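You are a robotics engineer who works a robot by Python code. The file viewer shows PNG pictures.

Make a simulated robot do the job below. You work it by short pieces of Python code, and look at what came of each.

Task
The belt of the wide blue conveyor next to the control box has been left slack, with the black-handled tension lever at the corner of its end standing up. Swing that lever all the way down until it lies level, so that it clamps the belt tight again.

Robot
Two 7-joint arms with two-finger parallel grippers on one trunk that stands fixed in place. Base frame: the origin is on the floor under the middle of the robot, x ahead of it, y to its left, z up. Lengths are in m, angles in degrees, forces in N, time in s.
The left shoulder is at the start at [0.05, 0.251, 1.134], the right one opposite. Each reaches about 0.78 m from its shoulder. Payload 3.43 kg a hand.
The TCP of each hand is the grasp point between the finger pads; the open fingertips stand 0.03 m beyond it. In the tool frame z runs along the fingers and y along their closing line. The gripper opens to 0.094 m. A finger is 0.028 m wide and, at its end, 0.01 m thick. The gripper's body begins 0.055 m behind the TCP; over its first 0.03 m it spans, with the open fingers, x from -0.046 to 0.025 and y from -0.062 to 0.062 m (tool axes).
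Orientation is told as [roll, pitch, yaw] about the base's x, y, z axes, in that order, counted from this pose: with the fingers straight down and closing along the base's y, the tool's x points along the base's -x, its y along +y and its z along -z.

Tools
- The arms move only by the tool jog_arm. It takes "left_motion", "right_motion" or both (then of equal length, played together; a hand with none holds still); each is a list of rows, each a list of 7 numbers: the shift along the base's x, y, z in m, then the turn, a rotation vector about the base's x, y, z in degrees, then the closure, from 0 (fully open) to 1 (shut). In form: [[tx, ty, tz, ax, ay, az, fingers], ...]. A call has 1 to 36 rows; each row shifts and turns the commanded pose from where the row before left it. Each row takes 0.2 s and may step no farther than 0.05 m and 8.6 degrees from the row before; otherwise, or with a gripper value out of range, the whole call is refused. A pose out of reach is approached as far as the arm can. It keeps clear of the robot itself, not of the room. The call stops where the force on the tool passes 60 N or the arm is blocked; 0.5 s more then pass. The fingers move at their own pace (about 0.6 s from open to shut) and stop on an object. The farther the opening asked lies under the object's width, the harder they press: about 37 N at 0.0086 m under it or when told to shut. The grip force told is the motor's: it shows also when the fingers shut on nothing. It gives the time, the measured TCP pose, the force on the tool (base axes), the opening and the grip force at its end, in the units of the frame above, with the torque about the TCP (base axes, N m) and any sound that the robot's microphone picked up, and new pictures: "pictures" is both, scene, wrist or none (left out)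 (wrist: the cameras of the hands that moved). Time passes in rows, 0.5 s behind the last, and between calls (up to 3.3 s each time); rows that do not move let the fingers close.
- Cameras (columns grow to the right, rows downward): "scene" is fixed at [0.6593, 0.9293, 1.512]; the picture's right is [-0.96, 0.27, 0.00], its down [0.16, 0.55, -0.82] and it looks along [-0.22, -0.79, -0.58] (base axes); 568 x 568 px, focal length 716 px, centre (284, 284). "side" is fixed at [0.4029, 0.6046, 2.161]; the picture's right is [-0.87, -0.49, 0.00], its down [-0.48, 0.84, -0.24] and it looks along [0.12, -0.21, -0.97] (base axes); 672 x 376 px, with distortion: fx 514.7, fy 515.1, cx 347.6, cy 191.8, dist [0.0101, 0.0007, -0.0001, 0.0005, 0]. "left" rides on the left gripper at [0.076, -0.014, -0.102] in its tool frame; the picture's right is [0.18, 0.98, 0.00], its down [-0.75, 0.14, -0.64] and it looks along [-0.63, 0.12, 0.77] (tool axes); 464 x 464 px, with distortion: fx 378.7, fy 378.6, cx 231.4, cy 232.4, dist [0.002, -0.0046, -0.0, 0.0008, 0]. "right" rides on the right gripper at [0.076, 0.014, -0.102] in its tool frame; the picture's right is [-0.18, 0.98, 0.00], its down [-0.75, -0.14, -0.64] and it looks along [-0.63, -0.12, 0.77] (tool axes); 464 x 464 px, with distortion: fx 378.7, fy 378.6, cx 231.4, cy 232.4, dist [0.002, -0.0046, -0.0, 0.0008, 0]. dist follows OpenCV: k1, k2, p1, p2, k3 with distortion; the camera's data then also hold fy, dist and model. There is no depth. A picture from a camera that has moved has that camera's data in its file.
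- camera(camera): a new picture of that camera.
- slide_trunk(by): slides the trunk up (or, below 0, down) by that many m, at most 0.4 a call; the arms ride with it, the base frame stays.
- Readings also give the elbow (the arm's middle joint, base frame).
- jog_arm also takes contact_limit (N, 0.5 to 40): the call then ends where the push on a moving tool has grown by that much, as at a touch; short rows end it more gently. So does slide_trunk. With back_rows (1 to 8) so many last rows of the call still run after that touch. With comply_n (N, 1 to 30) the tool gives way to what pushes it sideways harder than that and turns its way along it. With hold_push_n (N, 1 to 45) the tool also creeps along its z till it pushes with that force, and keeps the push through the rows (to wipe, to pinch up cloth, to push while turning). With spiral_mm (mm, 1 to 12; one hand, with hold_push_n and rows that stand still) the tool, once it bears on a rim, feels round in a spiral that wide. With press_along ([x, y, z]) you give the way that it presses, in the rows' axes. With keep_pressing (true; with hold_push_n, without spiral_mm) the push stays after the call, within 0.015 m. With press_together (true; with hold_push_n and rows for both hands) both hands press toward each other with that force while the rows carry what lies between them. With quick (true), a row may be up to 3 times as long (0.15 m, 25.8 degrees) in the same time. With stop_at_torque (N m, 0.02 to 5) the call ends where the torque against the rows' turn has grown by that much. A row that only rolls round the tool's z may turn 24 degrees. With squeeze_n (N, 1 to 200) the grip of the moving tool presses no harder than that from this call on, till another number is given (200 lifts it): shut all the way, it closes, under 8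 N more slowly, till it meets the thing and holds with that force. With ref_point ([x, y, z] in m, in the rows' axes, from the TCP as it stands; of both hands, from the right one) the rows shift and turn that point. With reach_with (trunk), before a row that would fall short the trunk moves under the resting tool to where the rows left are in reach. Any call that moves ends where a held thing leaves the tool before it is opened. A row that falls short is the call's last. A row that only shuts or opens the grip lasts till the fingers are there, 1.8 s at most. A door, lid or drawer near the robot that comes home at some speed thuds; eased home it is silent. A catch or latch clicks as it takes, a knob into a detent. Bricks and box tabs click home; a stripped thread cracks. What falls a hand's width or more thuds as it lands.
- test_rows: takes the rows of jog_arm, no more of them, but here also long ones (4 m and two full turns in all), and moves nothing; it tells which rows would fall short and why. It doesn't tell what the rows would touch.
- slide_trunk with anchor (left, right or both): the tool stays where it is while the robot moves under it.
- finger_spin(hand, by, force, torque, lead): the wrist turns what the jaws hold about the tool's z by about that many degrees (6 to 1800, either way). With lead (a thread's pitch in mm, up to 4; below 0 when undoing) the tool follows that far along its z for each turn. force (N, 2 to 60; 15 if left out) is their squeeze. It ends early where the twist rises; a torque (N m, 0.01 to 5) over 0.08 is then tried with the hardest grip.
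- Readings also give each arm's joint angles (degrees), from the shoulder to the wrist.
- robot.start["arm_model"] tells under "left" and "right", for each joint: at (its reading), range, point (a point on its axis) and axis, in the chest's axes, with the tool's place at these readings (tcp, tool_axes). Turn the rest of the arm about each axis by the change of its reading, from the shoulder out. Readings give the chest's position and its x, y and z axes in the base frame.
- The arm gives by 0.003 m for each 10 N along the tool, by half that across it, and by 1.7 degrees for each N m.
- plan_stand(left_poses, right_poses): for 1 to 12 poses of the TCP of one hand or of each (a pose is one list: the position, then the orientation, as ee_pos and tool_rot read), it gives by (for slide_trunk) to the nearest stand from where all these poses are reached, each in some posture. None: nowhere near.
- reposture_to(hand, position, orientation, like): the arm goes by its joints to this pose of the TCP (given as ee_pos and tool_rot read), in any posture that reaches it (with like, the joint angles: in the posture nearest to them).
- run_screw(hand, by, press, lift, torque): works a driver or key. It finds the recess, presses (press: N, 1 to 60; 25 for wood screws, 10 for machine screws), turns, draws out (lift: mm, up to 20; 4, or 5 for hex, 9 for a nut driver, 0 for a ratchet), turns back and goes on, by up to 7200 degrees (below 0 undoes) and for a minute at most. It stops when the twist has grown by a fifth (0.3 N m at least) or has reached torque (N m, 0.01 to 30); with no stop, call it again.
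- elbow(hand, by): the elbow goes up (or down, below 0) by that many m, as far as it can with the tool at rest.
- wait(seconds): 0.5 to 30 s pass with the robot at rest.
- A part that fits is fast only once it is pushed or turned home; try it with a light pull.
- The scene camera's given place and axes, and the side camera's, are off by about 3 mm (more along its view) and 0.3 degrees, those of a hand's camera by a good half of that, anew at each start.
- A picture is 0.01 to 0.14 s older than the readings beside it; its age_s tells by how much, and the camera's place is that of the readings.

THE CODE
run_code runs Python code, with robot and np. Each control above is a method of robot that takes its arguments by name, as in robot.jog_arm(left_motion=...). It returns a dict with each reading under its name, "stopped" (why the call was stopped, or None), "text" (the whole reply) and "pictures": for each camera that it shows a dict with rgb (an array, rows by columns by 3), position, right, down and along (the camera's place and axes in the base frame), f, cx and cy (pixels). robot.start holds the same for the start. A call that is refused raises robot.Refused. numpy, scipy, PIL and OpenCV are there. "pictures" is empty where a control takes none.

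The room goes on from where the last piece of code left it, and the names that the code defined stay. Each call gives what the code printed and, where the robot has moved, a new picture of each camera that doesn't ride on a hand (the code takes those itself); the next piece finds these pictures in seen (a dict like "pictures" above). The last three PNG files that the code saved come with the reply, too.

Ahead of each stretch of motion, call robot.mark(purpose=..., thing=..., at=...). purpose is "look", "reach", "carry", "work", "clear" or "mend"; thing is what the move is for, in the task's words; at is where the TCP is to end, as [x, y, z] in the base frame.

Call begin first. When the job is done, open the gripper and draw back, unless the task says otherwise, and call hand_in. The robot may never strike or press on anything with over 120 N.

Request:
begin()

```text
The code runs in /workdir/runs/start0.
time_s: 0.0
left_ee_pos: [0.3368, 0.4059, 1.1811]
left_tool_rot: [-0.1, -0.1, 0.1]
left_force: [-0.2, 0.1, -0.8]
left_torque: [-0.02, -0.01, 0.0]
left_gripper_width: 0.0941
left_grip_force: 0.1
left_joint angles: [0.9, 126.0, 18.6, 101.0, 129.6, -98.9, 20.1]
left_elbow: [0.0655, 0.4871, 1.3159]
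right_ee_pos: [0.339, 0.0389, 1.212]
right_tool_rot: [0.2, 0.1, 0.2]
right_force: [1.1, 0.3, 0.6]
right_torque: [0.01, 0.03, -0.02]
right_gripper_width: 0.0939
right_grip_force: 0.0
right_joint angles: [116.5, -2.8, -67.6, 74.9, -67.5, 115.2, -91.9]
right_elbow: [0.3124, -0.2154, 1.2733]
trunk travel left (down, up): [-0.35, 0.082]
chest position: [-0.0014, 0.0002, 1.1342]
chest axes: [[1.0, 0.0004, 0.0], [-0.0004, 1.0, 0.0], [0.0, 0.0, 1.0]]
at 0 s; pictures: scene, side
```

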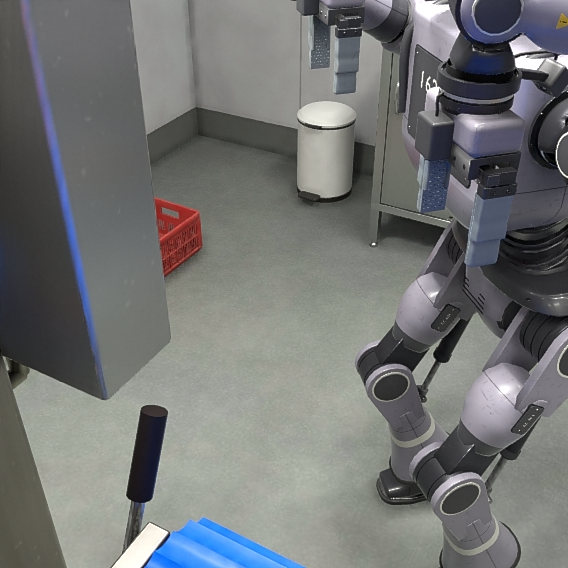

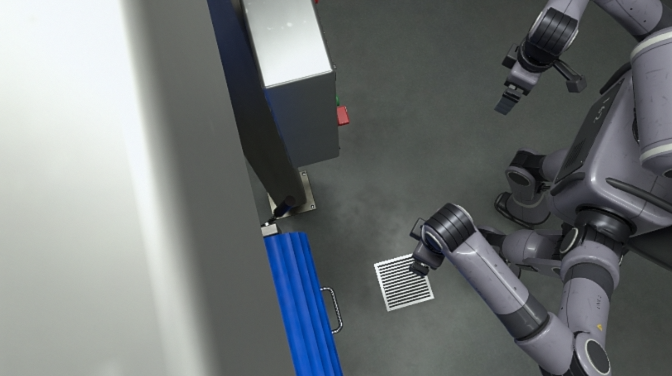

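```python
from PIL import Image
import cv2
print(robot.start.keys())
print(robot.start['arm_model'])
P={}
for c in ['scene','side','left','right']:
    r=robot.camera(camera=c)
    P[c]=r['pictures'][c]
    print(c,{k:v for k,v in P[c].items() if k!='rgb'})
def crop(p,box,s,name):
    im=Image.fromarray(p['rgb']).crop(box)
    im=im.resize((im.width*s,im.height*s),Image.LANCZOS); im.save(name)
Image.fromarray(np.hstack([P['left']['rgb'],P['right']['rgb']])).resize((1856,928),Image.LANCZOS).save('h.png')
crop(P['scene'],(60,370,310,568),4,'a.png')
crop(P['side'],(230,150,370,290),7,'b.png')
```

```text
dict_keys(['stopped', 'text', 'time_s', 'left_ee_pos', 'left_tool_rot', 'left_force', 'left_torque', 'left_gripper_width', 'left_grip_force', 'left_joint angles', 'left_elbow', 'right_ee_pos', 'right_tool_rot', 'right_force', 'right_torque', 'right_gripper_width', 'right_grip_force', 'right_joint angles', 'right_elbow', 'trunk travel left (down, up)', 'chest position', 'chest axes', 'pictures', 'arm_model'])
{'left': {'at': [0.89, 126.03, 18.57, 101.01, 129.56, -98.9, 20.08], 'range': [[-66.0, 170.0], [-23.0, 147.0], [-147.0, 147.0], [2.0, 144.0], [-164.0, 164.0], [-115.0, 115.0], [-172.0, 172.0]], 'point': [[0.05, 0.1867, 0.0], [0.05, 0.2511, 0.0], [0.0492, 0.3233, 0.0525], [0.0661, 0.4881, 0.1805], [0.1551, 0.472, 0.2074], [0.3369, 0.4058, 0.2377], [0.3369, 0.4058, 0.1827]], 'axis': [[0.0, -1.0, 0.0], [0.9999, 0.0, 0.0156], [0.0092, -0.8087, -0.5882], [0.3304, 0.5576, -0.7615], [-0.9282, 0.3383, -0.155], [-0.3424, -0.9395, -0.0003], [-0.0004, -0.0002, 1.0]], 'slides': [False, False, False, False, False, False, False], 'tcp': [0.337, 0.4058, 0.0477], 'tool_axes': [[-1.0, -0.001, -0.0004], [-0.001, 1.0, 0.0002], [0.0004, 0.0002, -1.0]]}, 'right': {'at': [116.48, -2.78, -67.58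, 74.91, -67.49, 115.16, -91.93], 'range': [[-66.0, 170.0], [-23.0, 147.0], [-147.0, 147.0], [2.0, 144.0], [-164.0, 164.0], [-115.0, 115.0], [-172.0, 172.0]], 'point': [[0.05, -0.1867, 0.0], [0.05, -0.2511, 0.0], [0.1298, -0.2468, 0.0398], [0.3119, -0.2182, 0.1389], [0.333, -0.1388, 0.1852], [0.3388, 0.0383, 0.2686], [0.3388, 0.0384, 0.2136]], 'axis': [[0.0, -1.0, 0.0], [0.4458, 0.0, -0.8951], [0.8941, 0.0486, 0.4453], [-0.3956, -0.3809, 0.8357], [0.0298, 0.9041, 0.4262], [-0.9995, 0.0329, 0.0001], [-0.0001, 0.0012, -1.0]], 'slides': [False, False, False, False, False, False, False], 'tcp': [0.3388, 0.0385, 0.0786], 'tool_axes': [[-1.0, -0.0008, 0.0001], [-0.0008, 1.0, 0.0012], [-0.0001, 0.0012, -1.0]]}}
scene {'position': array([0.6593, 0.9293, 1.512 ]), 'right': array([-0.9617,  0.274 ,  0.    ]), 'down': array([ 0.158 ,  0.5546, -0.8169]), 'along': array([-0.2239, -0.7857, -0.5767]), 'f': 715.7, 'cx': 284.0, 'cy': 284.0, 'age_s': 0.102}
side {'position': array([0.4029, 0.6046, 2.161 ]), 'right': array([-0.8696, -0.4938,  0.    ]), 'down': array([-0.4796,  0.8447, -0.2374]), 'along': array([ 0.1172, -0.2065, -0.9714]), 'f': 514.7, 'cx': 347.6, 'cy': 191.8, 'fy': 515.1, 'dist': array([ 0.0101,  0.0007, -0.0001,  0.0005,  0.    ]), 'model': 'radial', 'age_s': 0.105}
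left {'position': array([0.2598, 0.3918, 1.2834]), 'right': array([-1.857e-01,  9.826e-01, -4.000e-04]), 'down': array([0.7543, 0.1429, 0.6408]), 'along': array([ 0.6297,  0.1187, -0.7677]), 'f': 378.7, 'cx': 231.4, 'cy': 232.4, 'fy': 378.6, 'dist': array([ 0.002 , -0.0046, -0.    ,  0.0008,  0.    ]), 'model': 'radial', 'age_s': 0.103}
right {'position': array([0.2609, 0.0524, 1.3161]), 'right': array([1.831e-01, 9.831e-01, 4.000e-04]), 'down': array([ 0.7536, -0.1407,  0.6421]), 'along': array([ 0.6313, -0.1172, -0.7667]), 'f': 378.7, 'cx': 231.4, 'cy': 232.4, 'fy': 378.6, 'dist': array([ 0.002 , -0.0046, -0.    ,  0.0008,  0.    ]), 'model': 'radial', 'age_s': 0.074}
at 0 s; pictures: h.png, a.png, b.png
```

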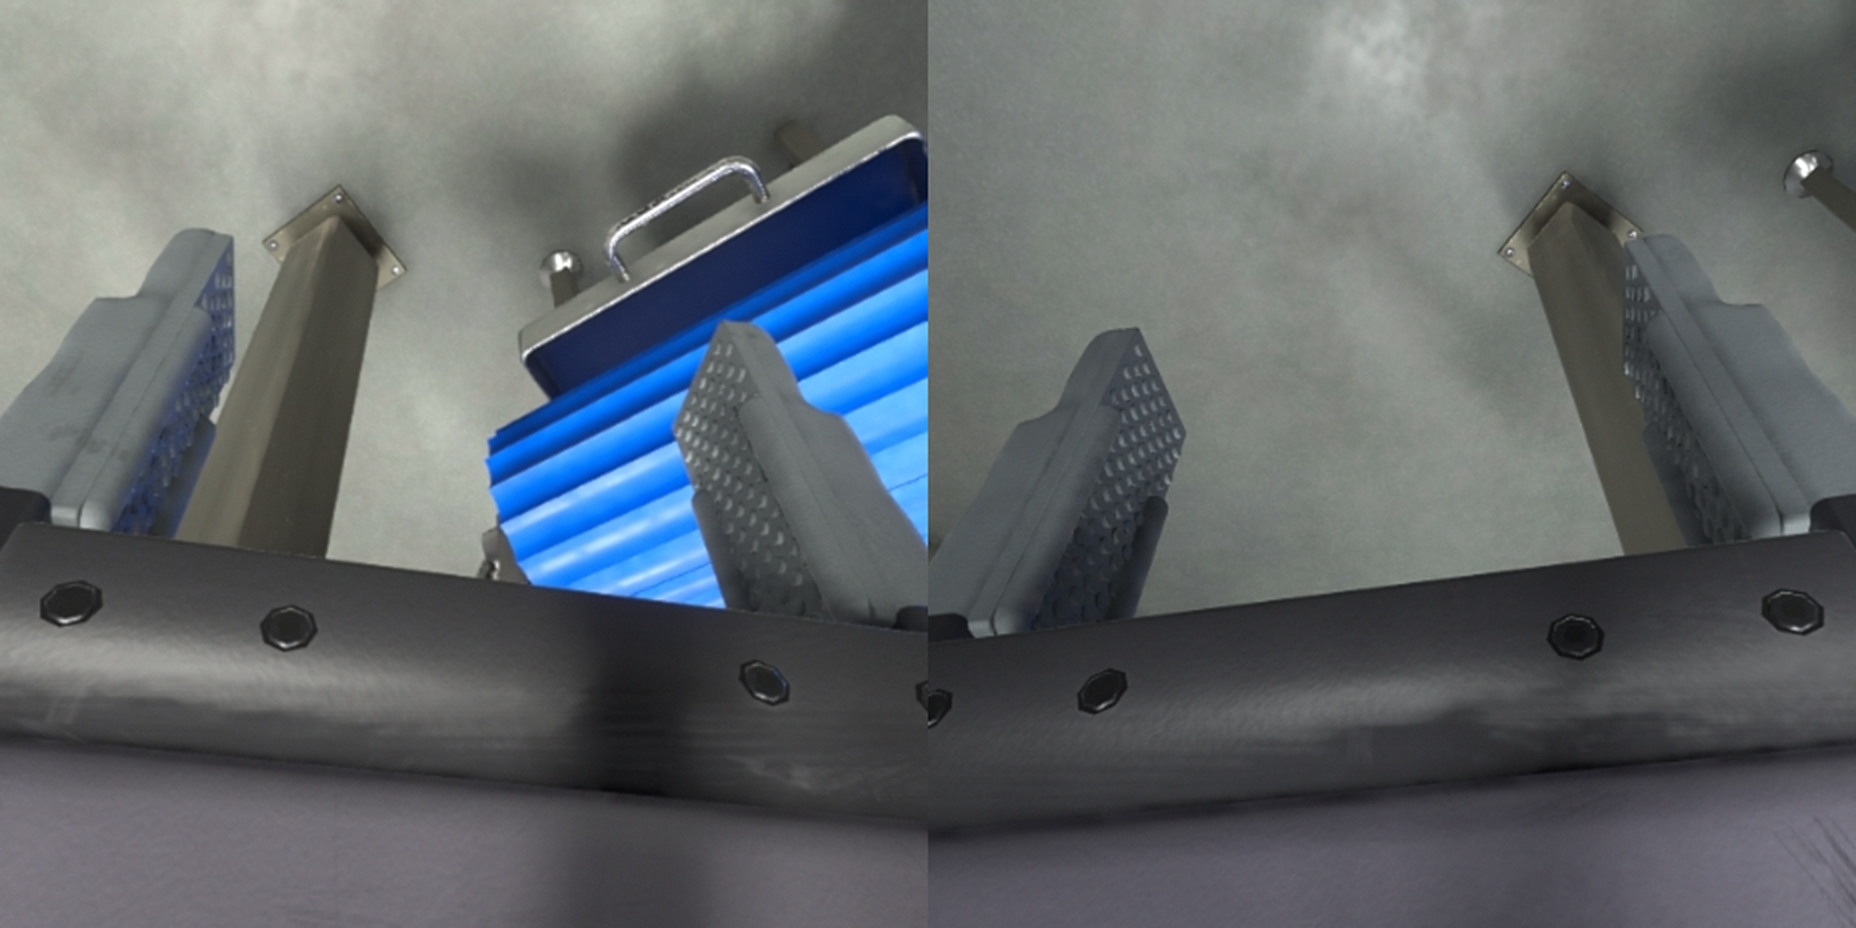

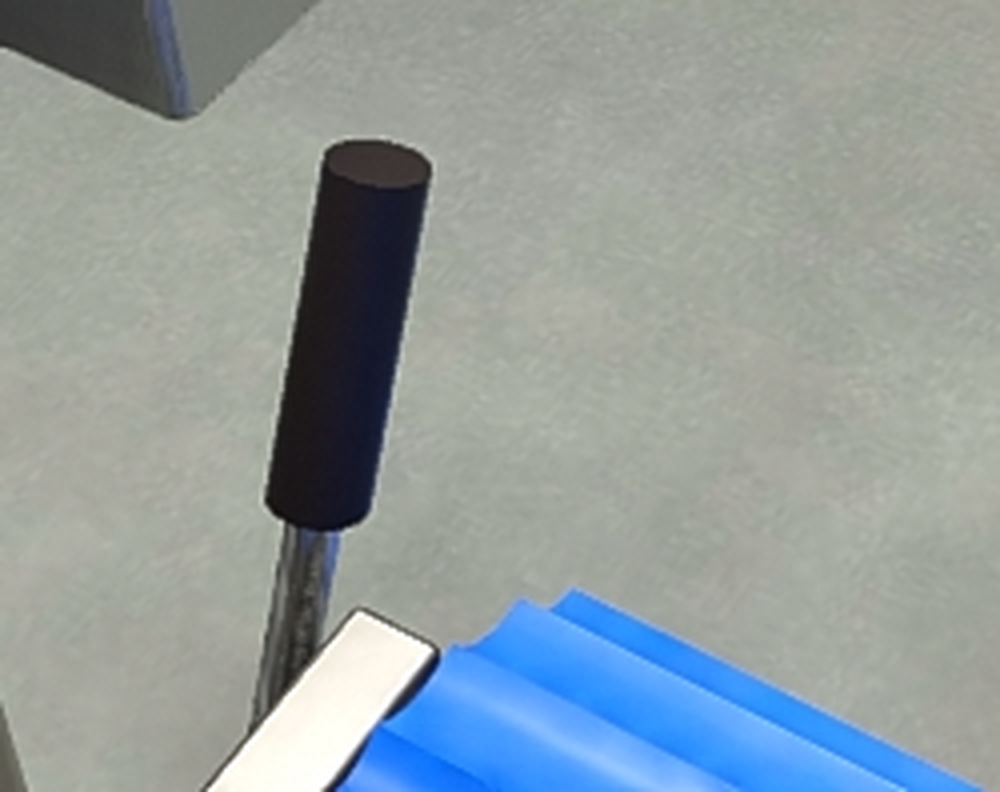

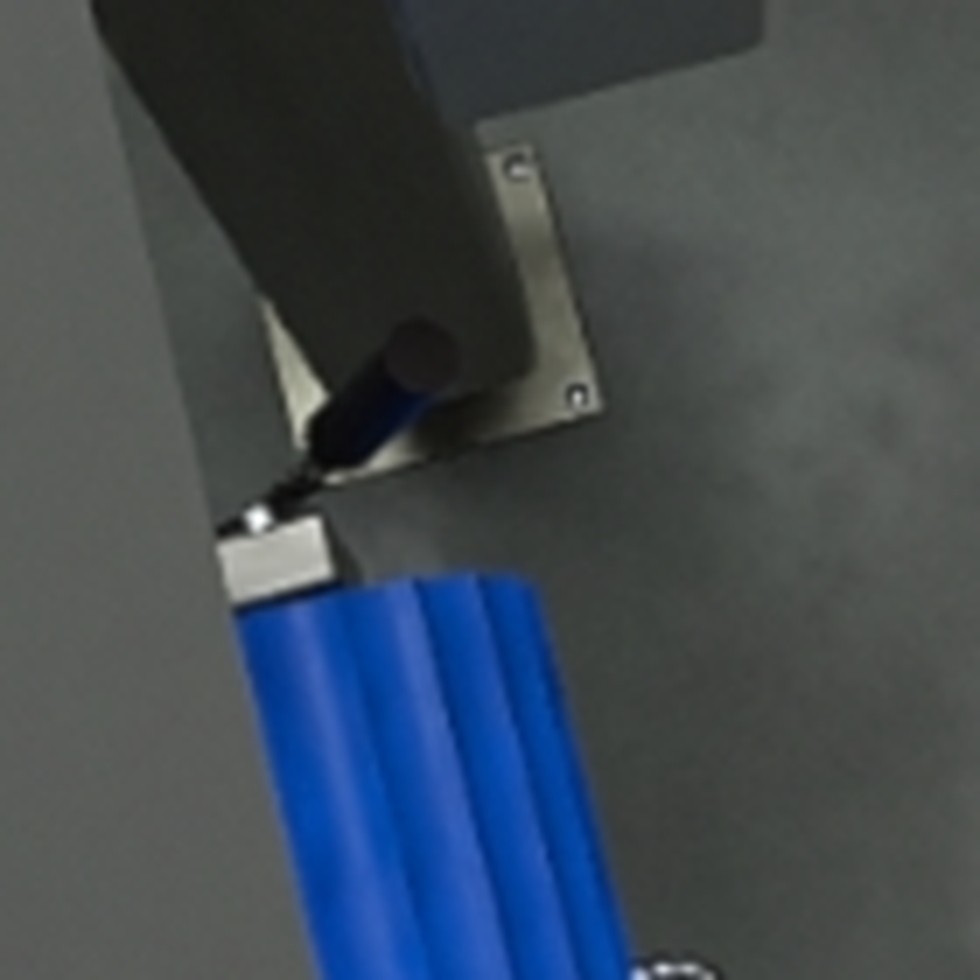

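```python
def ray(p,uv):
    u,v=uv
    if 'dist' in p:
        K=np.array([[p['f'],0,p['cx']],[0,p['fy'],p['cy']],[0,0,1]])
        x,y=cv2.undistortPoints(np.array([[[u,v]]],float),K,np.array(p['dist']))[0,0]
    else:
        x,y=(u-p['cx'])/p['f'],(v-p['cy'])/p['f']
    d=x*p['right']+y*p['down']+p['along']
    return p['position'],d/np.linalg.norm(d)
def tri(*obs):
    A=np.zeros((3,3));b=np.zeros(3);R=[ray(p,uv) for p,uv in obs]
    for o,d in R:
        M=np.eye(3)-np.outer(d,d);A+=M;b+=M@o
    X=np.linalg.solve(A,b)
    return X,[np.linalg.norm(np.cross(X-o,d)) for o,d in R]
def proj(p,X):
    X=np.atleast_2d(X)-p['position']
    c=np.stack([X@p['right'],X@p['down'],X@p['along']],1)
    K=np.array([[p['f'],0,p['cx']],[0,p.get('fy',p['f']),p['cy']],[0,0,1]])
    return cv2.projectPoints(c,np.zeros(3),np.zeros(3),K,np.array(p.get('dist',np.zeros(5)),float))[0][:,0]
def onz(p,uv,z):
    o,d=ray(p,uv);return o+d*(z-o[2])/d[2]
np.set_printoptions(precision=4,suppress=True)
sc=lambda x,y:(P['scene'],(60+x/4,370+y/4))
sd=lambda x,y:(P['side'],(230+x/7,150+y/7))
lf=lambda x,y:(P['left'],(x/2,y/2))
rt=lambda x,y:(P['right'],((x-928)/2,y/2))
print('top',tri(sc(378,164),sd(422,355)))
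print('hbottom',tri(sc(318,505),sd(340,437)))
print('rail outer',tri(sc(360,607),sd(322,517)))
print('rail inner',tri(sc(438,652),sd(335,578)))
print('plate',tri(lf(340,186),rt(1565,171)),onz(*sd(603,412),0.0),onz(*sd(530,146),0.0))
print('plate',tri(lf(263,241),rt(1497,252)))
print('belt',tri(sc(522,600),sd(478,573)),tri(sc(575,589),sd(530,580)),tri(sc(452,647),sd(413,578)))
print('box bottom corner',tri((P['scene'],(171,340)),sd(765,40)),tri((P['scene'],(106,400)),sd(765,40)))
def avg(c,n=8):
    return np.mean([robot.camera(camera=c)['pictures'][c]['rgb'].astype(float) for _ in range(n)],0)
A={c:avg(c) for c in ['scene','side','left']}
def crop2(a,box,s,name,g=0.6):
    im=Image.fromarray((255*(a/255)**g).astype(np.uint8)).crop(box)
    im=im.resize((im.width*s,im.height*s),Image.BICUBIC); im.save(name)
crop2(A['side'],(190,0,450,376),3,'a.png')
crop2(A['side'],(250,185,310,245),16,'b.png',0.5)
crop2(A['left'],(210,230,290,310),12,'c.png',0.7)
```

```text
top (array([0.6425, 0.4462, 1.0376]), [np.float64(0.0026579399323845895), np.float64(0.0026579399323847204)])
hbottom (array([0.6685, 0.4734, 0.9588]), [np.float64(0.002547752696337854), np.float64(0.002547752696337751)])
rail outer (array([0.6618, 0.499 , 0.951 ]), [np.float64(0.0033934185440459216), np.float64(0.003393418544046068)])
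rail inner (array([0.6468, 0.5147, 0.9495]), [np.float64(0.0028655247741188393), np.float64(0.002865524774118769)])
plate (array([ 0.7646,  0.2692, -0.0344]), [np.float64(0.0028960505550914245), np.float64(0.002896050555091346)]) [0.7438 0.2772 0.    ] [0.8691 0.1537 0.    ]
plate (array([ 0.895 ,  0.1383, -0.0416]), [np.float64(0.0038266364291508074), np.float64(0.003826636429150346)])
belt (array([0.6177, 0.4838, 0.9159]), [np.float64(0.00984178200947237), np.float64(0.009841782009472508)]) (array([0.6031, 0.4753, 0.9037]), [np.float64(0.010510869691603404), np.float64(0.010510869691603518)]) (array([0.6359, 0.4971, 0.922 ]), [np.float64(0.010294178552728742), np.float64(0.0102941785527285)])
box bottom corner (array([0.6081, 0.2869, 0.987 ]), [np.float64(0.002529375584101236), np.float64(0.0025293755841010374)]) (array([0.6616, 0.249 , 0.8687]), [np.float64(0.035449285518316984), np.float64(0.035449285518317164)])
at 0 s; pictures: a.png, b.png, c.png
```

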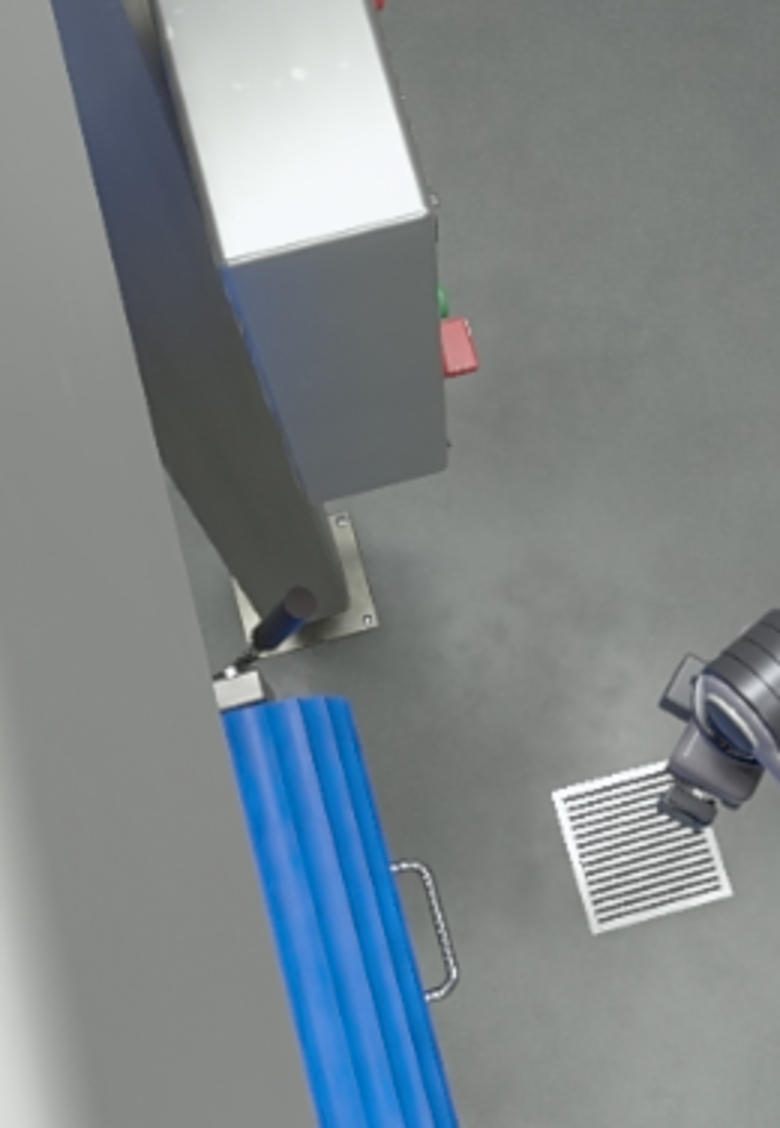

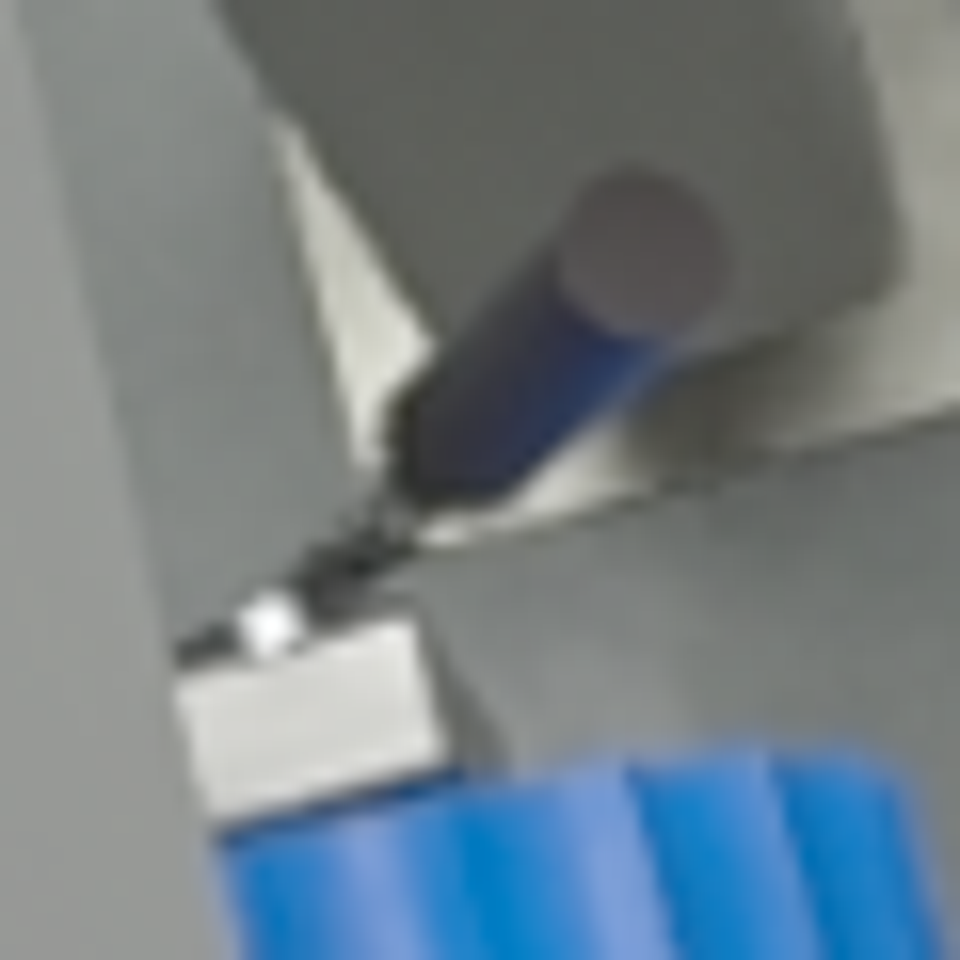

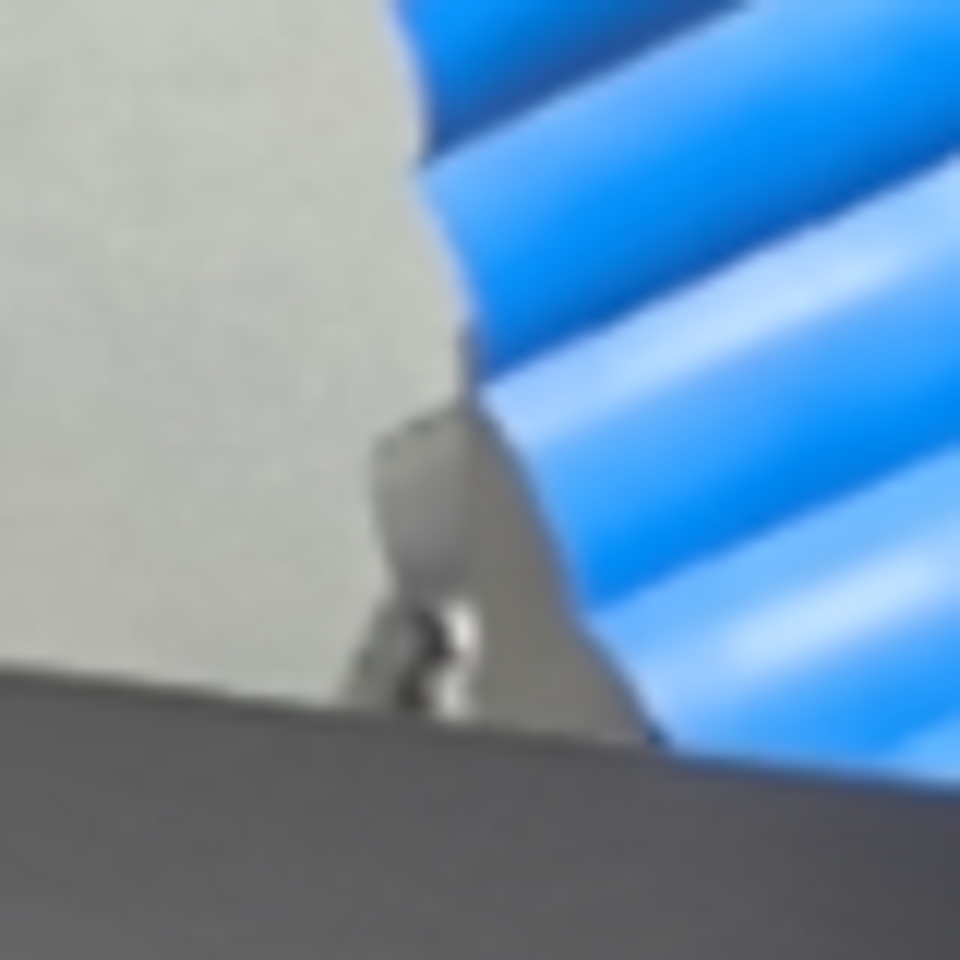

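```python
from scipy.spatial.transform import Rotation as Ro
s3=lambda x,y:(P['side'],(190+x/3-0.5,y/3-0.5))
# headings
def hd(p,q): d=q-p; return np.degrees(np.arctan2(d[1],d[0]))
print('belt edge side',hd(onz(*s3(351,705),0.88),onz(*s3(459,1125),0.88)))
print('hood edge side',hd(onz(*s3(52,0),1.7),onz(*s3(318,1125),1.7)))
print('tray left',hd(onz(*lf(530,350),0.7),onz(*lf(912,137),0.7)))
print('belt rib left',hd(onz(*lf(490,489),0.9),onz(*lf(927,275),0.9)))
print('belt rib scene',hd(onz(*sc(575,589),0.9),onz(*sc(980,790),0.9)))
print('rail scene',hd(onz(*sc(360,607),0.95),onz(*sc(203,790),0.95)))
b1=onz(P['scene'],(171,340),0.987);b2=onz(P['scene'],(108,399),0.987);print(b1,b2,hd(b1,b2))
yaw=45.
a=np.array([np.cos(np.radians(yaw)),np.sin(np.radians(yaw)),0]);n=np.array([a[1],-a[0],0]);Z=np.array([0,0,1.])
top=np.array([0.6425,0.4462,1.0376])
def onp(p,uv,n,c):
    o,d=ray(p,uv);return o+d*(c-o@n)/(d@n)
c=top@n
print('plane',c,'box',b1@n,b2@n,b1@a,b2@a)
for off in [0,-0.005,-0.01,-0.015]:
    print(off,'hub left',onp(P['left'],(245.3,271.2),n,c+off),'glint side',onp(P['side'],(266.3,223.6),n,c+off))
print(tri((P['left'],(245.3,271.2)),(P['side'],(266.3,223.6))))
print('tray handle',tri(lf(610,240),s3(425,868)),tri(lf(748,162),s3(455,985)))
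def toolR(pitch,a=a):
    p=np.radians(pitch); z=np.cos(p)*a-np.sin(p)*Z; y=np.array([-a[1],a[0],0]); x=np.cross(y,z); return np.stack([x,y,z],1)
R0=np.diag([-1.,1,-1])
def rpy(R): return Ro.from_matrix(R@R0.T).as_euler('xyz',degrees=True)
def Rof(r): return Ro.from_euler('xyz',r,degrees=True).as_matrix()@R0
piv=np.array([0.694,0.498,0.883])
dl=lambda th:-np.cos(np.radians(th))*a+np.sin(np.radians(th))*Z
def rows_from(poses,p,R):
    out=[]
    for q,Q,g in poses:
        out.append([*(q-p),*Ro.from_matrix(Q@R.T).as_rotvec(degrees=True),g]);p,R=q,Q
    return [[float(v) for v in r] for r in out]
p0=np.array(robot.start['left_ee_pos']);Rs=Rof(robot.start['left_tool_rot'])
for ex in [0,10,15]:
    G=piv+0.14*dl(65);RG=toolR(65+ex)
    poses=[(G-0.08*RG[:,2],RG,0.3),(G,RG,0.3)]+[(piv+0.14*dl(t),toolR(t+ex),1) for t in np.linspace(60,0,7)]
    poses.append((poses[-1][0]-0.09*poses[-1][1][:,2],poses[-1][1],0.3))
    print(ex,robot.test_rows(left_motion=rows_from(poses,p0,Rs))['text'])
```

```text
belt edge side 134.92227536297662
hood edge side 134.89095590979983
tray left 134.53119282857364
belt rib left 134.3851858937804
belt rib scene 134.90738379882922
rail scene 44.21251917888222
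[0.6104 0.2855 0.987 ] [0.6875 0.3628 0.987 ] 45.06203565643683
plane 0.13880506114691923 box 0.2297142354937372 0.22959606780963296 0.6334893252597611 0.7426282836782958
0 hub left [0.6929 0.4966 0.8492] glint side [0.7    0.5037 0.8585]
-0.005 hub left [0.6835 0.4943 0.8585] glint side [0.6948 0.5055 0.8817]
-0.01 hub left [0.6742 0.4921 0.8679] glint side [0.6895 0.5073 0.9048]
-0.015 hub left [0.6649 0.4898 0.8772] glint side [0.6842 0.5091 0.9279]
(array([0.7057, 0.5009, 0.8356]), [np.float64(0.0011804099519472405), np.float64(0.001180409951947146)])
tray handle (array([0.4835, 0.5569, 0.6986]), [np.float64(0.0028999759402388793), np.float64(0.0028999759402386655)]) (array([0.4056, 0.6361, 0.7038]), [np.float64(0.0006351308952144791), np.float64(0.0006351308952144439)])
0 left hand would fall short: row 2, 3, 7, 8, 9, 10 (row 2: joint 1, 2 at its end (1 is at the shoulder); short by 0.05 m and 0.0 degrees; another posture of the arm reaches the last pose; with reach_with the robot looks for a place from which the rows are in reach)
10 left hand would fall short: row 1, 2, 3, 4, 7, 8, 9, 10 (row 1: joint 1, 2 at its end (1 is at the shoulder); short by 0.031 m and 4.0 degrees; another posture of the arm reaches the last pose; with reach_with the robot looks for a place from which the rows are in reach)
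15 left hand would fall short: row 1, 2, 3, 4, 8, 9, 10 (row 1: joint 1, 2 at its end (1 is at the shoulder); short by 0.05 m and 7.0 degrees; another posture of the arm reaches the last pose; with reach_with the robot looks for a place from which the rows are in reach)
at 0 s; pictures: scene, side
```

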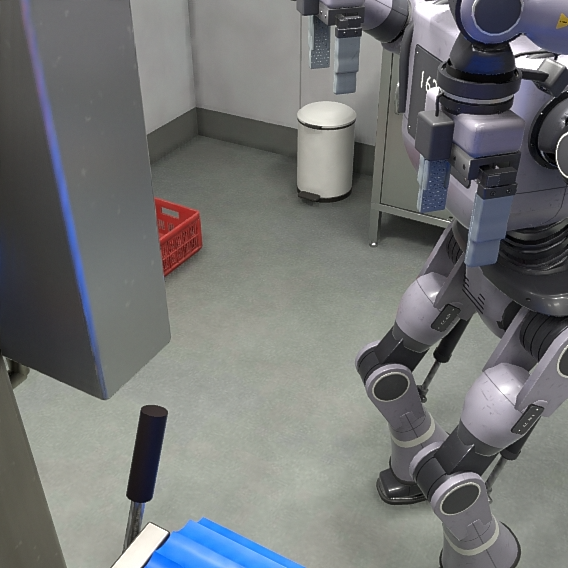

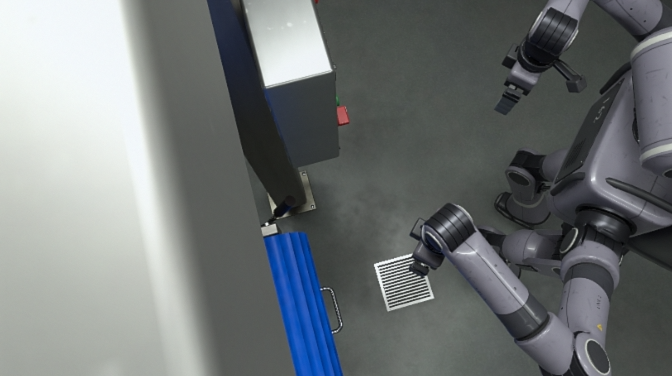

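```python
from scipy.optimize import least_squares
M=robot.start['arm_model']['left']
q0=np.array(M['at']);rng=np.array(M['range']);pts=np.array(M['point']);axs=np.array(M['axis'])
chest=np.array(robot.start['chest position'])
def fk(q,ch=None):
    ch=chest if ch is None else ch
    R=np.eye(3);t=np.zeros(3);J=[]
    for i in range(7):
        J.append(R@pts[i]+t+ch)
        Ri=Ro.from_rotvec(axs[i]/np.linalg.norm(axs[i])*np.radians(q[i]-q0[i])).as_matrix()
        t=t+R@(pts[i]-Ri@pts[i]);R=R@Ri
    return R@np.array(M['tcp'])+t+ch,R@np.array(M['tool_axes']).T,np.array(J)
def ik(p,R,qi,w=0.0002,ch=None):
    def f(q):
        pp,RR,_=fk(q,ch)
        return np.r_[(pp-p)*10,Ro.from_matrix(RR@R.T).as_rotvec()*2,w*(q-qi)]
    s=least_squares(f,np.clip(qi,rng[:,0]+2.1,rng[:,1]-2.1),bounds=(rng[:,0]+2,rng[:,1]-2))
    return s.x,np.linalg.norm(s.fun[:6])
piv=np.array([0.701,0.505,0.86])
G=top-0.03*dl(65);RG=toolR(65)
print(G,np.linalg.norm(G-piv))
pre=G+0.085*dl(65)
rs=np.random.default_rng(0)
sol=[]
for k in range(40):
    q,e=ik(pre,RG,rs.uniform(rng[:,0],rng[:,1]))
    if e<0.01: sol.append(q)
for q in sorted(sol,key=lambda q:np.abs(q-q0).sum()): print(q.round(0),fk(q)[2][3])
print(robot.plan_stand(left_poses=[[*map(float,pre),*map(float,rpy(RG))]]+[[*map(float,piv+0.165*dl(t)),*map(float,rpy(toolR(t)))] for t in [65,45,25,1]])['text'])
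```

```text
[0.6515 0.4552 1.0104] 0.16601392945519636
[  79.   15.   -2.   49.   -9. -107.   28.] [0.3349 0.3268 1.0973]
[  79.   16.   -5.   49.   -5. -107.   29.] [0.3335 0.3322 1.098 ]
[  84.   29.  -38.   49.   30. -104.   43.] [0.3152 0.3848 1.1229]
[ 91.  34. -58.  49.  47. -99.  50.] [0.3049 0.4035 1.1476]
[100.  37. -82.  49.  66. -92.  54.] [0.2945 0.4137 1.1806]
[ 109.   36. -103.   49.   82.  -85.   56.] [0.2872 0.4127 1.2119]
[ 113.   35. -113.   49.   89.  -81.   57.] [0.2848 0.4091 1.2254]
[ 124.   28. -145.   49.  116.  -70.   54.] [0.2808 0.3812 1.2693]
[ 103.  -11.   88.   49. -100.  -76.    6.] [0.3368 0.2121 1.2008]
[  81.    2.   27.   49.  140.  101. -165.] [0.345  0.2728 1.1078]
[  86.   -4.   44.   49.  122.   95. -170.] [0.3468 0.2448 1.1274]
[ 120.   -5.  132.   49. -144.  -61.   17.] [0.3137 0.2388 1.2704]
[ 124.   -1.  145.   49.   20.   58. -157.] [0.3055 0.2584 1.2857]
[  95.   36.  -68.   49. -125.   96. -128.] [0.3    0.4095 1.1616]
[ 106.   37.  -96.   49. -103.   87. -124.] [0.2893 0.4142 1.2015]
[  86.   30.  -43.   49. -146.  103. -135.] [0.3124 0.3906 1.1289]
[ 109.   37. -103.   49.  -98.   85. -124.] [0.2873 0.4129 1.2112]
[ 113.   35. -114.   49.  -90.   81. -123.] [0.2844 0.4085 1.2274]
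[ 119.   33. -129.   49.  -78.   76. -124.] [0.2819 0.3986 1.2477]
by: None
at 0 s; pictures: scene, side
```

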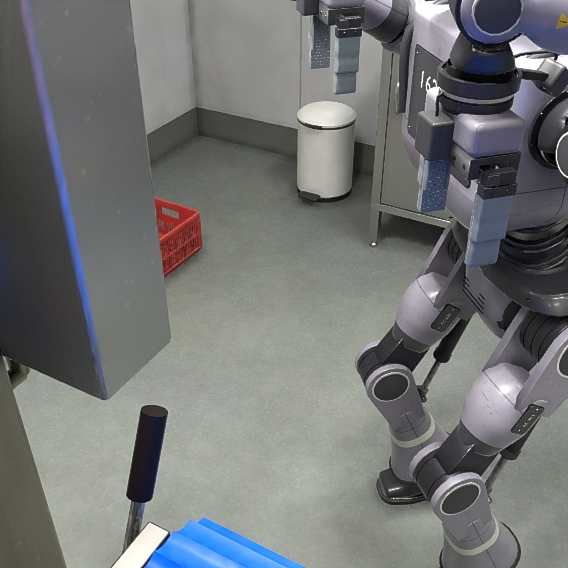

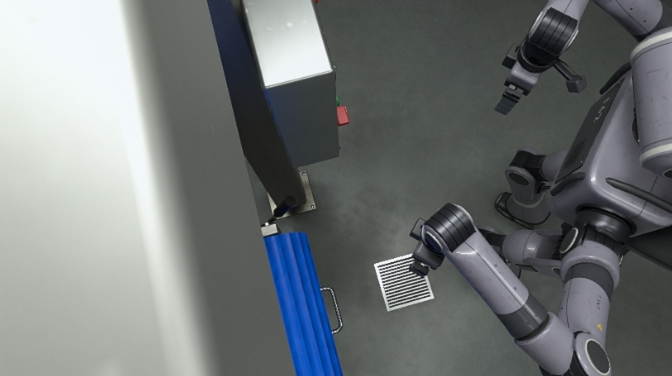

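```python
def ps(p,R): return robot.plan_stand(left_poses=[[*map(float,p),*map(float,rpy(R))]])['text']
print(rpy(RG),ps(pre,RG))
for ex in [-10,-5,0,5]:
    q=np.array([91,34,-58,49,47,-99,50.])
    for t in [65,55,45,35,25,15,5,-3]:
        p=piv+0.166*dl(t);R=toolR(t+ex)
        q,e=ik(p,R,q,0.0001)
        print(ex,t,q.round(0),round(e,4),fk(q)[2][3],ps(p,R))
```

```text
[ -0. -25.  45.] by: 0.0
-10 65 [ 81.  37. -61.  53.  41. -84.  55.] 0.0 [0.295  0.4168 1.1039] by: 0.0
-10 55 [ 74.  43. -63.  72.  32. -84.  67.] 0.0 [0.272  0.4416 1.0805] by: 0.0
-10 45 [ 69.  46. -67.  83.  21. -84.  78.] 0.0 [0.2568 0.4525 1.0623] by: 0.0
-10 35 [ 64.  47. -71.  89.   8. -85.  88.] 0.0 [0.2479 0.4544 1.0446] by: 0.0
-10 25 [ 60.  45. -76.  89.  -6. -86.  97.] 0.0 [0.244  0.449  1.0258] by: 0.0
-10 15 [ 56.  42. -81.  85. -19. -88. 106.] 0.0 [0.2442 0.4366 1.006 ] by: 0.0
-10 5 [ 53.  37. -86.  76. -31. -90. 115.] 0.0 [0.2478 0.416  0.9852] by: -0.1
-10 -3 [ 51.  32. -89.  63. -38. -91. 122.] 0.0 [0.2525 0.3912 0.9673] by: -0.1
-5 65 [ 83.  35. -60.  46.  44. -85.  50.] 0.0 [0.3029 0.4058 1.1122] by: 0.0
-5 55 [ 76.  42. -62.  68.  36. -85.  64.] 0.0 [0.2773 0.4365 1.0848] by: 0.0
-5 45 [ 70.  45. -65.  81.  26. -85.  75.] 0.0 [0.2601 0.4503 1.0657] by: 0.0
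-5 35 [ 65.  46. -69.  88.  13. -85.  85.] 0.0 [0.2494 0.4544 1.048 ] by: 0.0
-5 25 [ 60.  46. -74.  90.  -1. -86.  94.] 0.0 [0.244  0.4509 1.0295] by: 0.0
-5 15 [ 56.  43. -79.  87. -14. -87. 103.] 0.0 [0.243  0.4405 1.01  ] by: 0.0
code5:8: UserWarning: Gimbal lock detected. Setting third angle to zero since it is not possible to uniquely determine all angles.
  print(ex,t,q.round(0),round(e,4),fk(q)[2][3],ps(p,R))
-5 5 [ 53.  39. -84.  79. -26. -89. 112.] 0.0 [0.2456 0.4224 0.9895] by: -0.1
-5 -3 [ 51.  34. -87.  68. -34. -90. 119.] 0.0 [0.2498 0.4006 0.9722] by: -0.1
0 65 [ 85.  31. -59.  37.  46. -86.  45.] 0.0 [0.3121 0.3907 1.1231] by: None
0 55 [ 77.  40. -60.  63.  40. -87.  60.] 0.0 [0.2833 0.43   1.0894] by: 0.0
0 45 [ 71.  44. -63.  78.  31. -86.  72.] 0.0 [0.2639 0.4472 1.0688] by: 0.0
0 35 [ 66.  46. -67.  86.  19. -85.  82.] 0.0 [0.2514 0.4536 1.051 ] by: 0.0
0 25 [ 61.  46. -72.  90.   5. -85.  91.] 0.0 [0.2445 0.4522 1.0327] by: 0.0
0 15 [ 57.  44. -77.  88.  -9. -86. 100.] 0.0 [0.2421 0.4437 1.0134] by: 0.0
0 5 [ 53.  40. -82.  82. -21. -87. 109.] 0.0 [0.2435 0.4279 0.9934] by: 0.0
0 -3 [ 51.  36. -85.  72. -30. -88. 116.] 0.0 [0.2471 0.4087 0.9766] by: -0.1
5 65 [ 89.  26. -58.  24.  48. -86.  39.] 0.0001 [0.324  0.3658 1.141 ] by: None
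5 55 [ 78.  38. -59.  58.  43. -88.  56.] 0.0 [0.2901 0.4219 1.0946] by: 0.0
5 45 [ 72.  43. -61.  75.  35. -87.  68.] 0.0 [0.2685 0.443  1.0716] by: 0.0
5 35 [ 66.  46. -65.  85.  24. -86.  79.] 0.0 [0.254  0.452  1.0532] by: 0.0
5 25 [ 61.  46. -69.  89.  11. -85.  88.] 0.0 [0.2453 0.4526 1.0352] by: 0.0
5 15 [ 57.  44. -74.  89.  -3. -85.  97.] 0.0 [0.2414 0.4461 1.0163] by: 0.0
5 5 [ 54.  41. -79.  84. -17. -86. 106.] 0.0 [0.2415 0.4325 0.9966] by: 0.0
5 -3 [ 51.  37. -83.  76. -26. -87. 113.] 0.0 [0.2443 0.4157 0.9802] by: -0.1
at 0 s; pictures: scene, side
```

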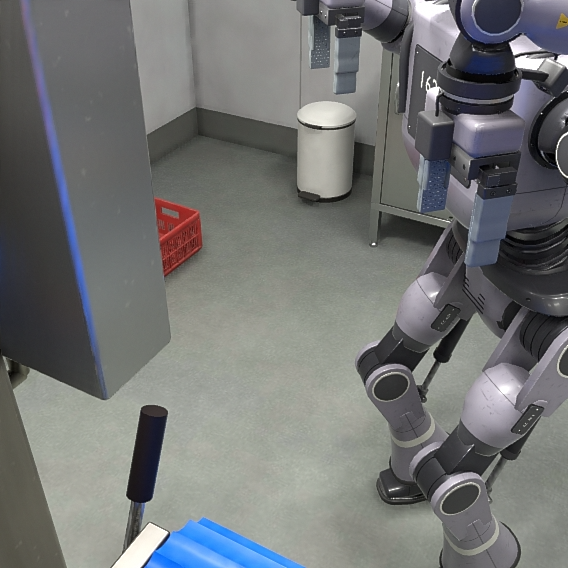

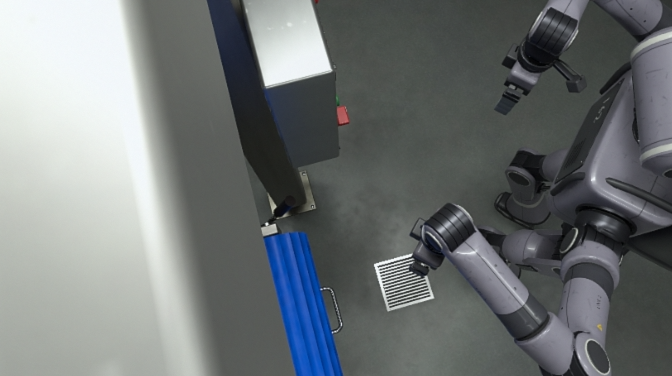

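```python
RG=toolR(61)
app=G-0.14*a+0.11*Z-0.02*n
print(app,app@a,app@n)
def body(q):
    p,R,J=fk(q)
    loc=np.array([[x,y,z] for x in(-0.046,0.025) for y in(-0.062,0.062) for z in(-0.055,-0.13)]+[[0,0.057,0.03],[0,-0.057,0.03],[0.1,-0.04,-0.1],[0.1,0.01,-0.1]])
    return p+loc@R.T,J,p,R
for qi in ([80,40,-55,80,40,-100,55],[95,48,-80,80,65,-95,55],[110,50,-105,80,90,-85,55]):
    q1,e=ik(app,RG,np.array(qi,float));print(q1.round(1),e)
    for s in np.linspace(0,1,11):
        B,J,p,R=body(q0+(q1-q0)*s)
        print(round(s,1),p,'z',R[:,2].round(2),'amax %.3f nmax %.3f'%((B@a).max(),(B@n).max()),'wrist',J[5].round(2),'el',J[3].round(2))
```

```text
[0.5383 0.3703 1.1204] 0.6425057005300153 0.11880506114691922
[  90.8   45.9  -61.5   86.4   57.  -113.    71.1] 8.404778050507675e-05
0.0 [0.3356 0.406  1.1819] z [ 0.  0. -1.] amax 0.601 nmax 0.027 wrist [0.34 0.41 1.37] el [0.06 0.49 1.31]
0.1 [0.3284 0.4581 1.1703] z [ 0.07 -0.02 -1.  ] amax 0.627 nmax -0.018 wrist [0.32 0.46 1.36] el [0.04 0.51 1.28]
0.2 [0.3253 0.497  1.147 ] z [ 0.11 -0.05 -0.99] amax 0.647 nmax -0.053 wrist [0.3  0.51 1.34] el [0.03 0.53 1.24]
0.3 [0.3306 0.5209 1.1168] z [ 0.13 -0.08 -0.99] amax 0.662 nmax -0.071 wrist [0.31 0.54 1.3 ] el [0.04 0.54 1.2 ]
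0.4 [0.3461 0.5295 1.0859] z [ 0.14 -0.09 -0.99] amax 0.674 nmax -0.069 wrist [0.32 0.55 1.27] el [0.05 0.55 1.16]
0.5 [0.3713 0.524  1.06  ] z [ 0.14 -0.09 -0.99] amax 0.684 nmax -0.047 wrist [0.34 0.54 1.25] el [0.08 0.55 1.13]
0.6 [0.404  0.5066 1.044 ] z [ 0.14 -0.07 -0.99] amax 0.692 nmax -0.012 wrist [0.38 0.52 1.23] el [0.12 0.54 1.11]
0.7 [0.4406 0.48   1.0411] z [ 0.16 -0.01 -0.99] amax 0.695 nmax 0.032 wrist [0.41 0.48 1.23] el [0.16 0.53 1.1 ]
0.8 [0.4776 0.447  1.0529] z [ 0.19  0.08 -0.98] amax 0.691 nmax 0.081 wrist [0.44 0.43 1.24] el [0.2  0.51 1.1 ]
0.9 [0.5113 0.4099 1.0796] z [ 0.25  0.2  -0.95] amax 0.679 nmax 0.133 wrist [0.46 0.37 1.26] el [0.24 0.48 1.12]
1.0 [0.5383 0.3703 1.1204] z [ 0.34  0.34 -0.87] amax 0.657 nmax 0.181 wrist [0.47 0.31 1.29] el [0.27 0.45 1.15]
[ 100.7   48.5  -76.6   86.4   65.9 -106.5   74.9] 3.67317333539032e-05
0.0 [0.3356 0.406  1.1819] z [ 0.  0. -1.] amax 0.601 nmax 0.027 wrist [0.34 0.41 1.37] el [0.06 0.49 1.31]
0.1 [0.3274 0.4583 1.1693] z [ 0.07 -0.04 -1.  ] amax 0.627 nmax -0.020 wrist [0.31 0.47 1.36] el [0.04 0.51 1.28]
0.2 [0.3238 0.4962 1.1441] z [ 0.11 -0.08 -0.99] amax 0.645 nmax -0.055 wrist [0.3  0.51 1.33] el [0.03 0.53 1.24]
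0.3 [0.3297 0.5177 1.1122] z [ 0.14 -0.12 -0.98] amax 0.659 nmax -0.072 wrist [0.3  0.54 1.3 ] el [0.03 0.54 1.2 ]
0.4 [0.3465 0.523  1.08  ] z [ 0.14 -0.15 -0.98] amax 0.670 nmax -0.064 wrist [0.32 0.55 1.27] el [0.05 0.55 1.16]
0.5 [0.3732 0.5139 1.0539] z [ 0.14 -0.15 -0.98] amax 0.680 nmax -0.038 wrist [0.35 0.54 1.24] el [0.08 0.55 1.13]
0.6 [0.4069 0.4935 1.0387] z [ 0.14 -0.13 -0.98] amax 0.686 nmax 0.000 wrist [0.38 0.52 1.23] el [0.11 0.54 1.12]
0.7 [0.4436 0.4656 1.0371] z [ 0.15 -0.06 -0.99] amax 0.688 nmax 0.045 wrist [0.41 0.48 1.22] el [0.15 0.53 1.11]
0.8 [0.4797 0.4338 1.0503] z [ 0.19  0.04 -0.98] amax 0.685 nmax 0.092 wrist [0.44 0.43 1.24] el [0.19 0.51 1.12]
0.9 [0.5121 0.4014 1.0782] z [ 0.25  0.18 -0.95] amax 0.675 nmax 0.138 wrist [0.46 0.37 1.26] el [0.23 0.49 1.14]
1.0 [0.5383 0.3703 1.1204] z [ 0.34  0.34 -0.87] amax 0.657 nmax 0.181 wrist [0.47 0.31 1.29] el [0.26 0.46 1.18]
[ 120.    48.3 -105.2   86.4   80.4  -93.9   78.7] 5.022204412307023e-05
0.0 [0.3356 0.406  1.1819] z [ 0.  0. -1.] amax 0.601 nmax 0.027 wrist [0.34 0.41 1.37] el [0.06 0.49 1.31]
0.1 [0.3259 0.4594 1.1658] z [ 0.07 -0.07 -0.99] amax 0.627 nmax -0.024 wrist [0.31 0.47 1.35] el [0.04 0.51 1.28]
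0.2 [0.323  0.4946 1.1355] z [ 0.13 -0.15 -0.98] amax 0.645 nmax -0.059 wrist [0.3  0.52 1.32] el [0.02 0.53 1.24]
0.3 [0.3321 0.5097 1.0986] z [ 0.15 -0.21 -0.97] amax 0.659 nmax -0.064 wrist [0.3  0.55 1.28] el [0.03 0.54 1.19]
0.4 [0.3537 0.5057 1.0636] z [ 0.16 -0.26 -0.95] amax 0.670 nmax -0.045 wrist [0.32 0.56 1.24] el [0.05 0.55 1.16]
0.5 [0.3847 0.4864 1.0377] z [ 0.15 -0.28 -0.95] amax 0.678 nmax -0.009 wrist [0.36 0.54 1.22] el [0.08 0.55 1.13]
0.6 [0.4203 0.4577 1.0249] z [ 0.14 -0.25 -0.96] amax 0.680 nmax 0.036 wrist [0.39 0.51 1.21] el [0.12 0.54 1.12]
0.7 [0.4559 0.426  1.0266] z [ 0.14 -0.17 -0.97] amax 0.676 nmax 0.083 wrist [0.43 0.46 1.21] el [0.16 0.53 1.13]
0.8 [0.4885 0.398  1.0427] z [ 0.18 -0.04 -0.98] amax 0.672 nmax 0.125 wrist [0.45 0.41 1.23] el [0.2  0.51 1.15]
0.9 [0.5165 0.3785 1.0735] z [ 0.25  0.14 -0.96] amax 0.666 nmax 0.157 wrist [0.47 0.35 1.26] el [0.22 0.49 1.19]
1.0 [0.5383 0.3703 1.1204] z [ 0.34  0.34 -0.87] amax 0.657 nmax 0.181 wrist [0.47 0.31 1.29] el [0.24 0.46 1.24]
at 0 s; pictures: none, as the robot has not moved
```

```python
app=0.63*a+0.115*n+1.075*Z
RG=toolR(61)
for qi in ([80,45,-65,85,60,-100,70],[90,48,-80,85,70,-95,70]):
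    q1,e=ik(app,RG,np.array(qi,float));print(q1.round(1),e)
    for s in np.linspace(0,1,11):
        B,J,p,R=body(q0+(q1-q0)*s)
        print(round(s,1),p,'z',R[:,2].round(2),'amax %.3f nmax %.3f zmin %.3f'%((B@a).max(),(B@n).max(),B[:,2].min()),'wrist',J[5].round(2),'el',J[3].round(2))
```

```text
[  85.7   49.5  -63.5   93.8   57.7 -109.5   76.8] 2.2409741819754348e-05
0.0 [0.3356 0.406  1.1819] z [ 0.  0. -1.] amax 0.601 nmax 0.027 zmin 1.152 wrist [0.34 0.41 1.37] el [0.06 0.49 1.31]
0.1 [0.3281 0.4556 1.1663] z [ 0.05 -0.02 -1.  ] amax 0.625 nmax -0.016 zmin 1.135 wrist [0.32 0.46 1.36] el [0.04 0.51 1.28]
0.2 [0.3246 0.4921 1.1402] z [ 0.09 -0.04 -1.  ] amax 0.643 nmax -0.048 zmin 1.107 wrist [0.31 0.5  1.33] el [0.04 0.53 1.24]
0.3 [0.3287 0.514  1.1082] z [ 0.1  -0.06 -0.99] amax 0.656 nmax -0.065 zmin 1.073 wrist [0.31 0.52 1.3 ] el [0.04 0.54 1.2 ]
0.4 [0.3421 0.5214 1.0756] z [ 0.11 -0.07 -0.99] amax 0.665 nmax -0.065 zmin 1.039 wrist [0.32 0.53 1.26] el [0.05 0.55 1.16]
0.5 [0.3646 0.5155 1.0474] z [ 0.11 -0.06 -0.99] amax 0.673 nmax -0.047 zmin 1.011 wrist [0.34 0.53 1.24] el [0.08 0.55 1.13]
0.6 [0.3943 0.4983 1.0278] z [ 0.11 -0.03 -0.99] amax 0.678 nmax -0.014 zmin 0.992 wrist [0.37 0.5  1.22] el [0.11 0.54 1.11]
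0.7 [0.4284 0.4722 1.0198] z [ 0.13  0.03 -0.99] amax 0.679 nmax 0.028 zmin 0.986 wrist [0.4  0.47 1.21] el [0.14 0.53 1.1 ]
0.8 [0.4638 0.4398 1.025 ] z [ 0.17  0.11 -0.98] amax 0.675 nmax 0.077 zmin 0.993 wrist [0.43 0.42 1.21] el [0.18 0.51 1.1 ]
0.9 [0.4976 0.4033 1.0435] z [ 0.24  0.22 -0.94] amax 0.663 nmax 0.128 zmin 1.014 wrist [0.45 0.36 1.22] el [0.22 0.49 1.11]
1.0 [0.5268 0.3642 1.075 ] z [ 0.34  0.34 -0.87] amax 0.645 nmax 0.177 zmin 1.049 wrist [0.46 0.3  1.24] el [0.26 0.47 1.13]
[  96.3   51.9  -78.6   93.8   65.3 -103.    80.5] 2.81217897622546e-05
0.0 [0.3356 0.406  1.1819] z [ 0.  0. -1.] amax 0.601 nmax 0.027 zmin 1.152 wrist [0.34 0.41 1.37] el [0.06 0.49 1.31]
0.1 [0.327  0.4563 1.1655] z [ 0.06 -0.03 -1.  ] amax 0.625 nmax -0.018 zmin 1.133 wrist [0.32 0.46 1.36] el [0.04 0.51 1.28]
0.2 [0.323  0.492  1.1378] z [ 0.09 -0.06 -0.99] amax 0.641 nmax -0.051 zmin 1.103 wrist [0.31 0.5  1.33] el [0.03 0.53 1.24]
0.3 [0.3276 0.5119 1.104 ] z [ 0.11 -0.09 -0.99] amax 0.653 nmax -0.068 zmin 1.066 wrist [0.31 0.53 1.29] el [0.03 0.54 1.2 ]
0.4 [0.3423 0.5162 1.07  ] z [ 0.11 -0.12 -0.99] amax 0.662 nmax -0.062 zmin 1.031 wrist [0.32 0.54 1.26] el [0.05 0.55 1.17]
0.5 [0.3663 0.5068 1.0415] z [ 0.11 -0.12 -0.99] amax 0.668 nmax -0.038 zmin 1.003 wrist [0.34 0.53 1.23] el [0.07 0.55 1.14]
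0.6 [0.3971 0.4866 1.0226] z [ 0.12 -0.09 -0.99] amax 0.672 nmax -0.003 zmin 0.985 wrist [0.37 0.5  1.21] el [0.1  0.54 1.12]
0.7 [0.4313 0.459  1.0159] z [ 0.13 -0.02 -0.99] amax 0.673 nmax 0.040 zmin 0.980 wrist [0.41 0.46 1.2 ] el [0.14 0.53 1.11]
0.8 [0.466  0.4275 1.0225] z [ 0.17  0.07 -0.98] amax 0.669 nmax 0.086 zmin 0.989 wrist [0.43 0.41 1.21] el [0.18 0.52 1.11]
0.9 [0.4985 0.3952 1.0423] z [ 0.24  0.2  -0.95] amax 0.660 nmax 0.134 zmin 1.012 wrist [0.45 0.36 1.22] el [0.22 0.5  1.13]
1.0 [0.5268 0.3642 1.075 ] z [ 0.34  0.34 -0.87] amax 0.645 nmax 0.177 zmin 1.049 wrist [0.46 0.3  1.24] el [0.25 0.47 1.16]
at 0 s; pictures: none, as the robot has not moved
```

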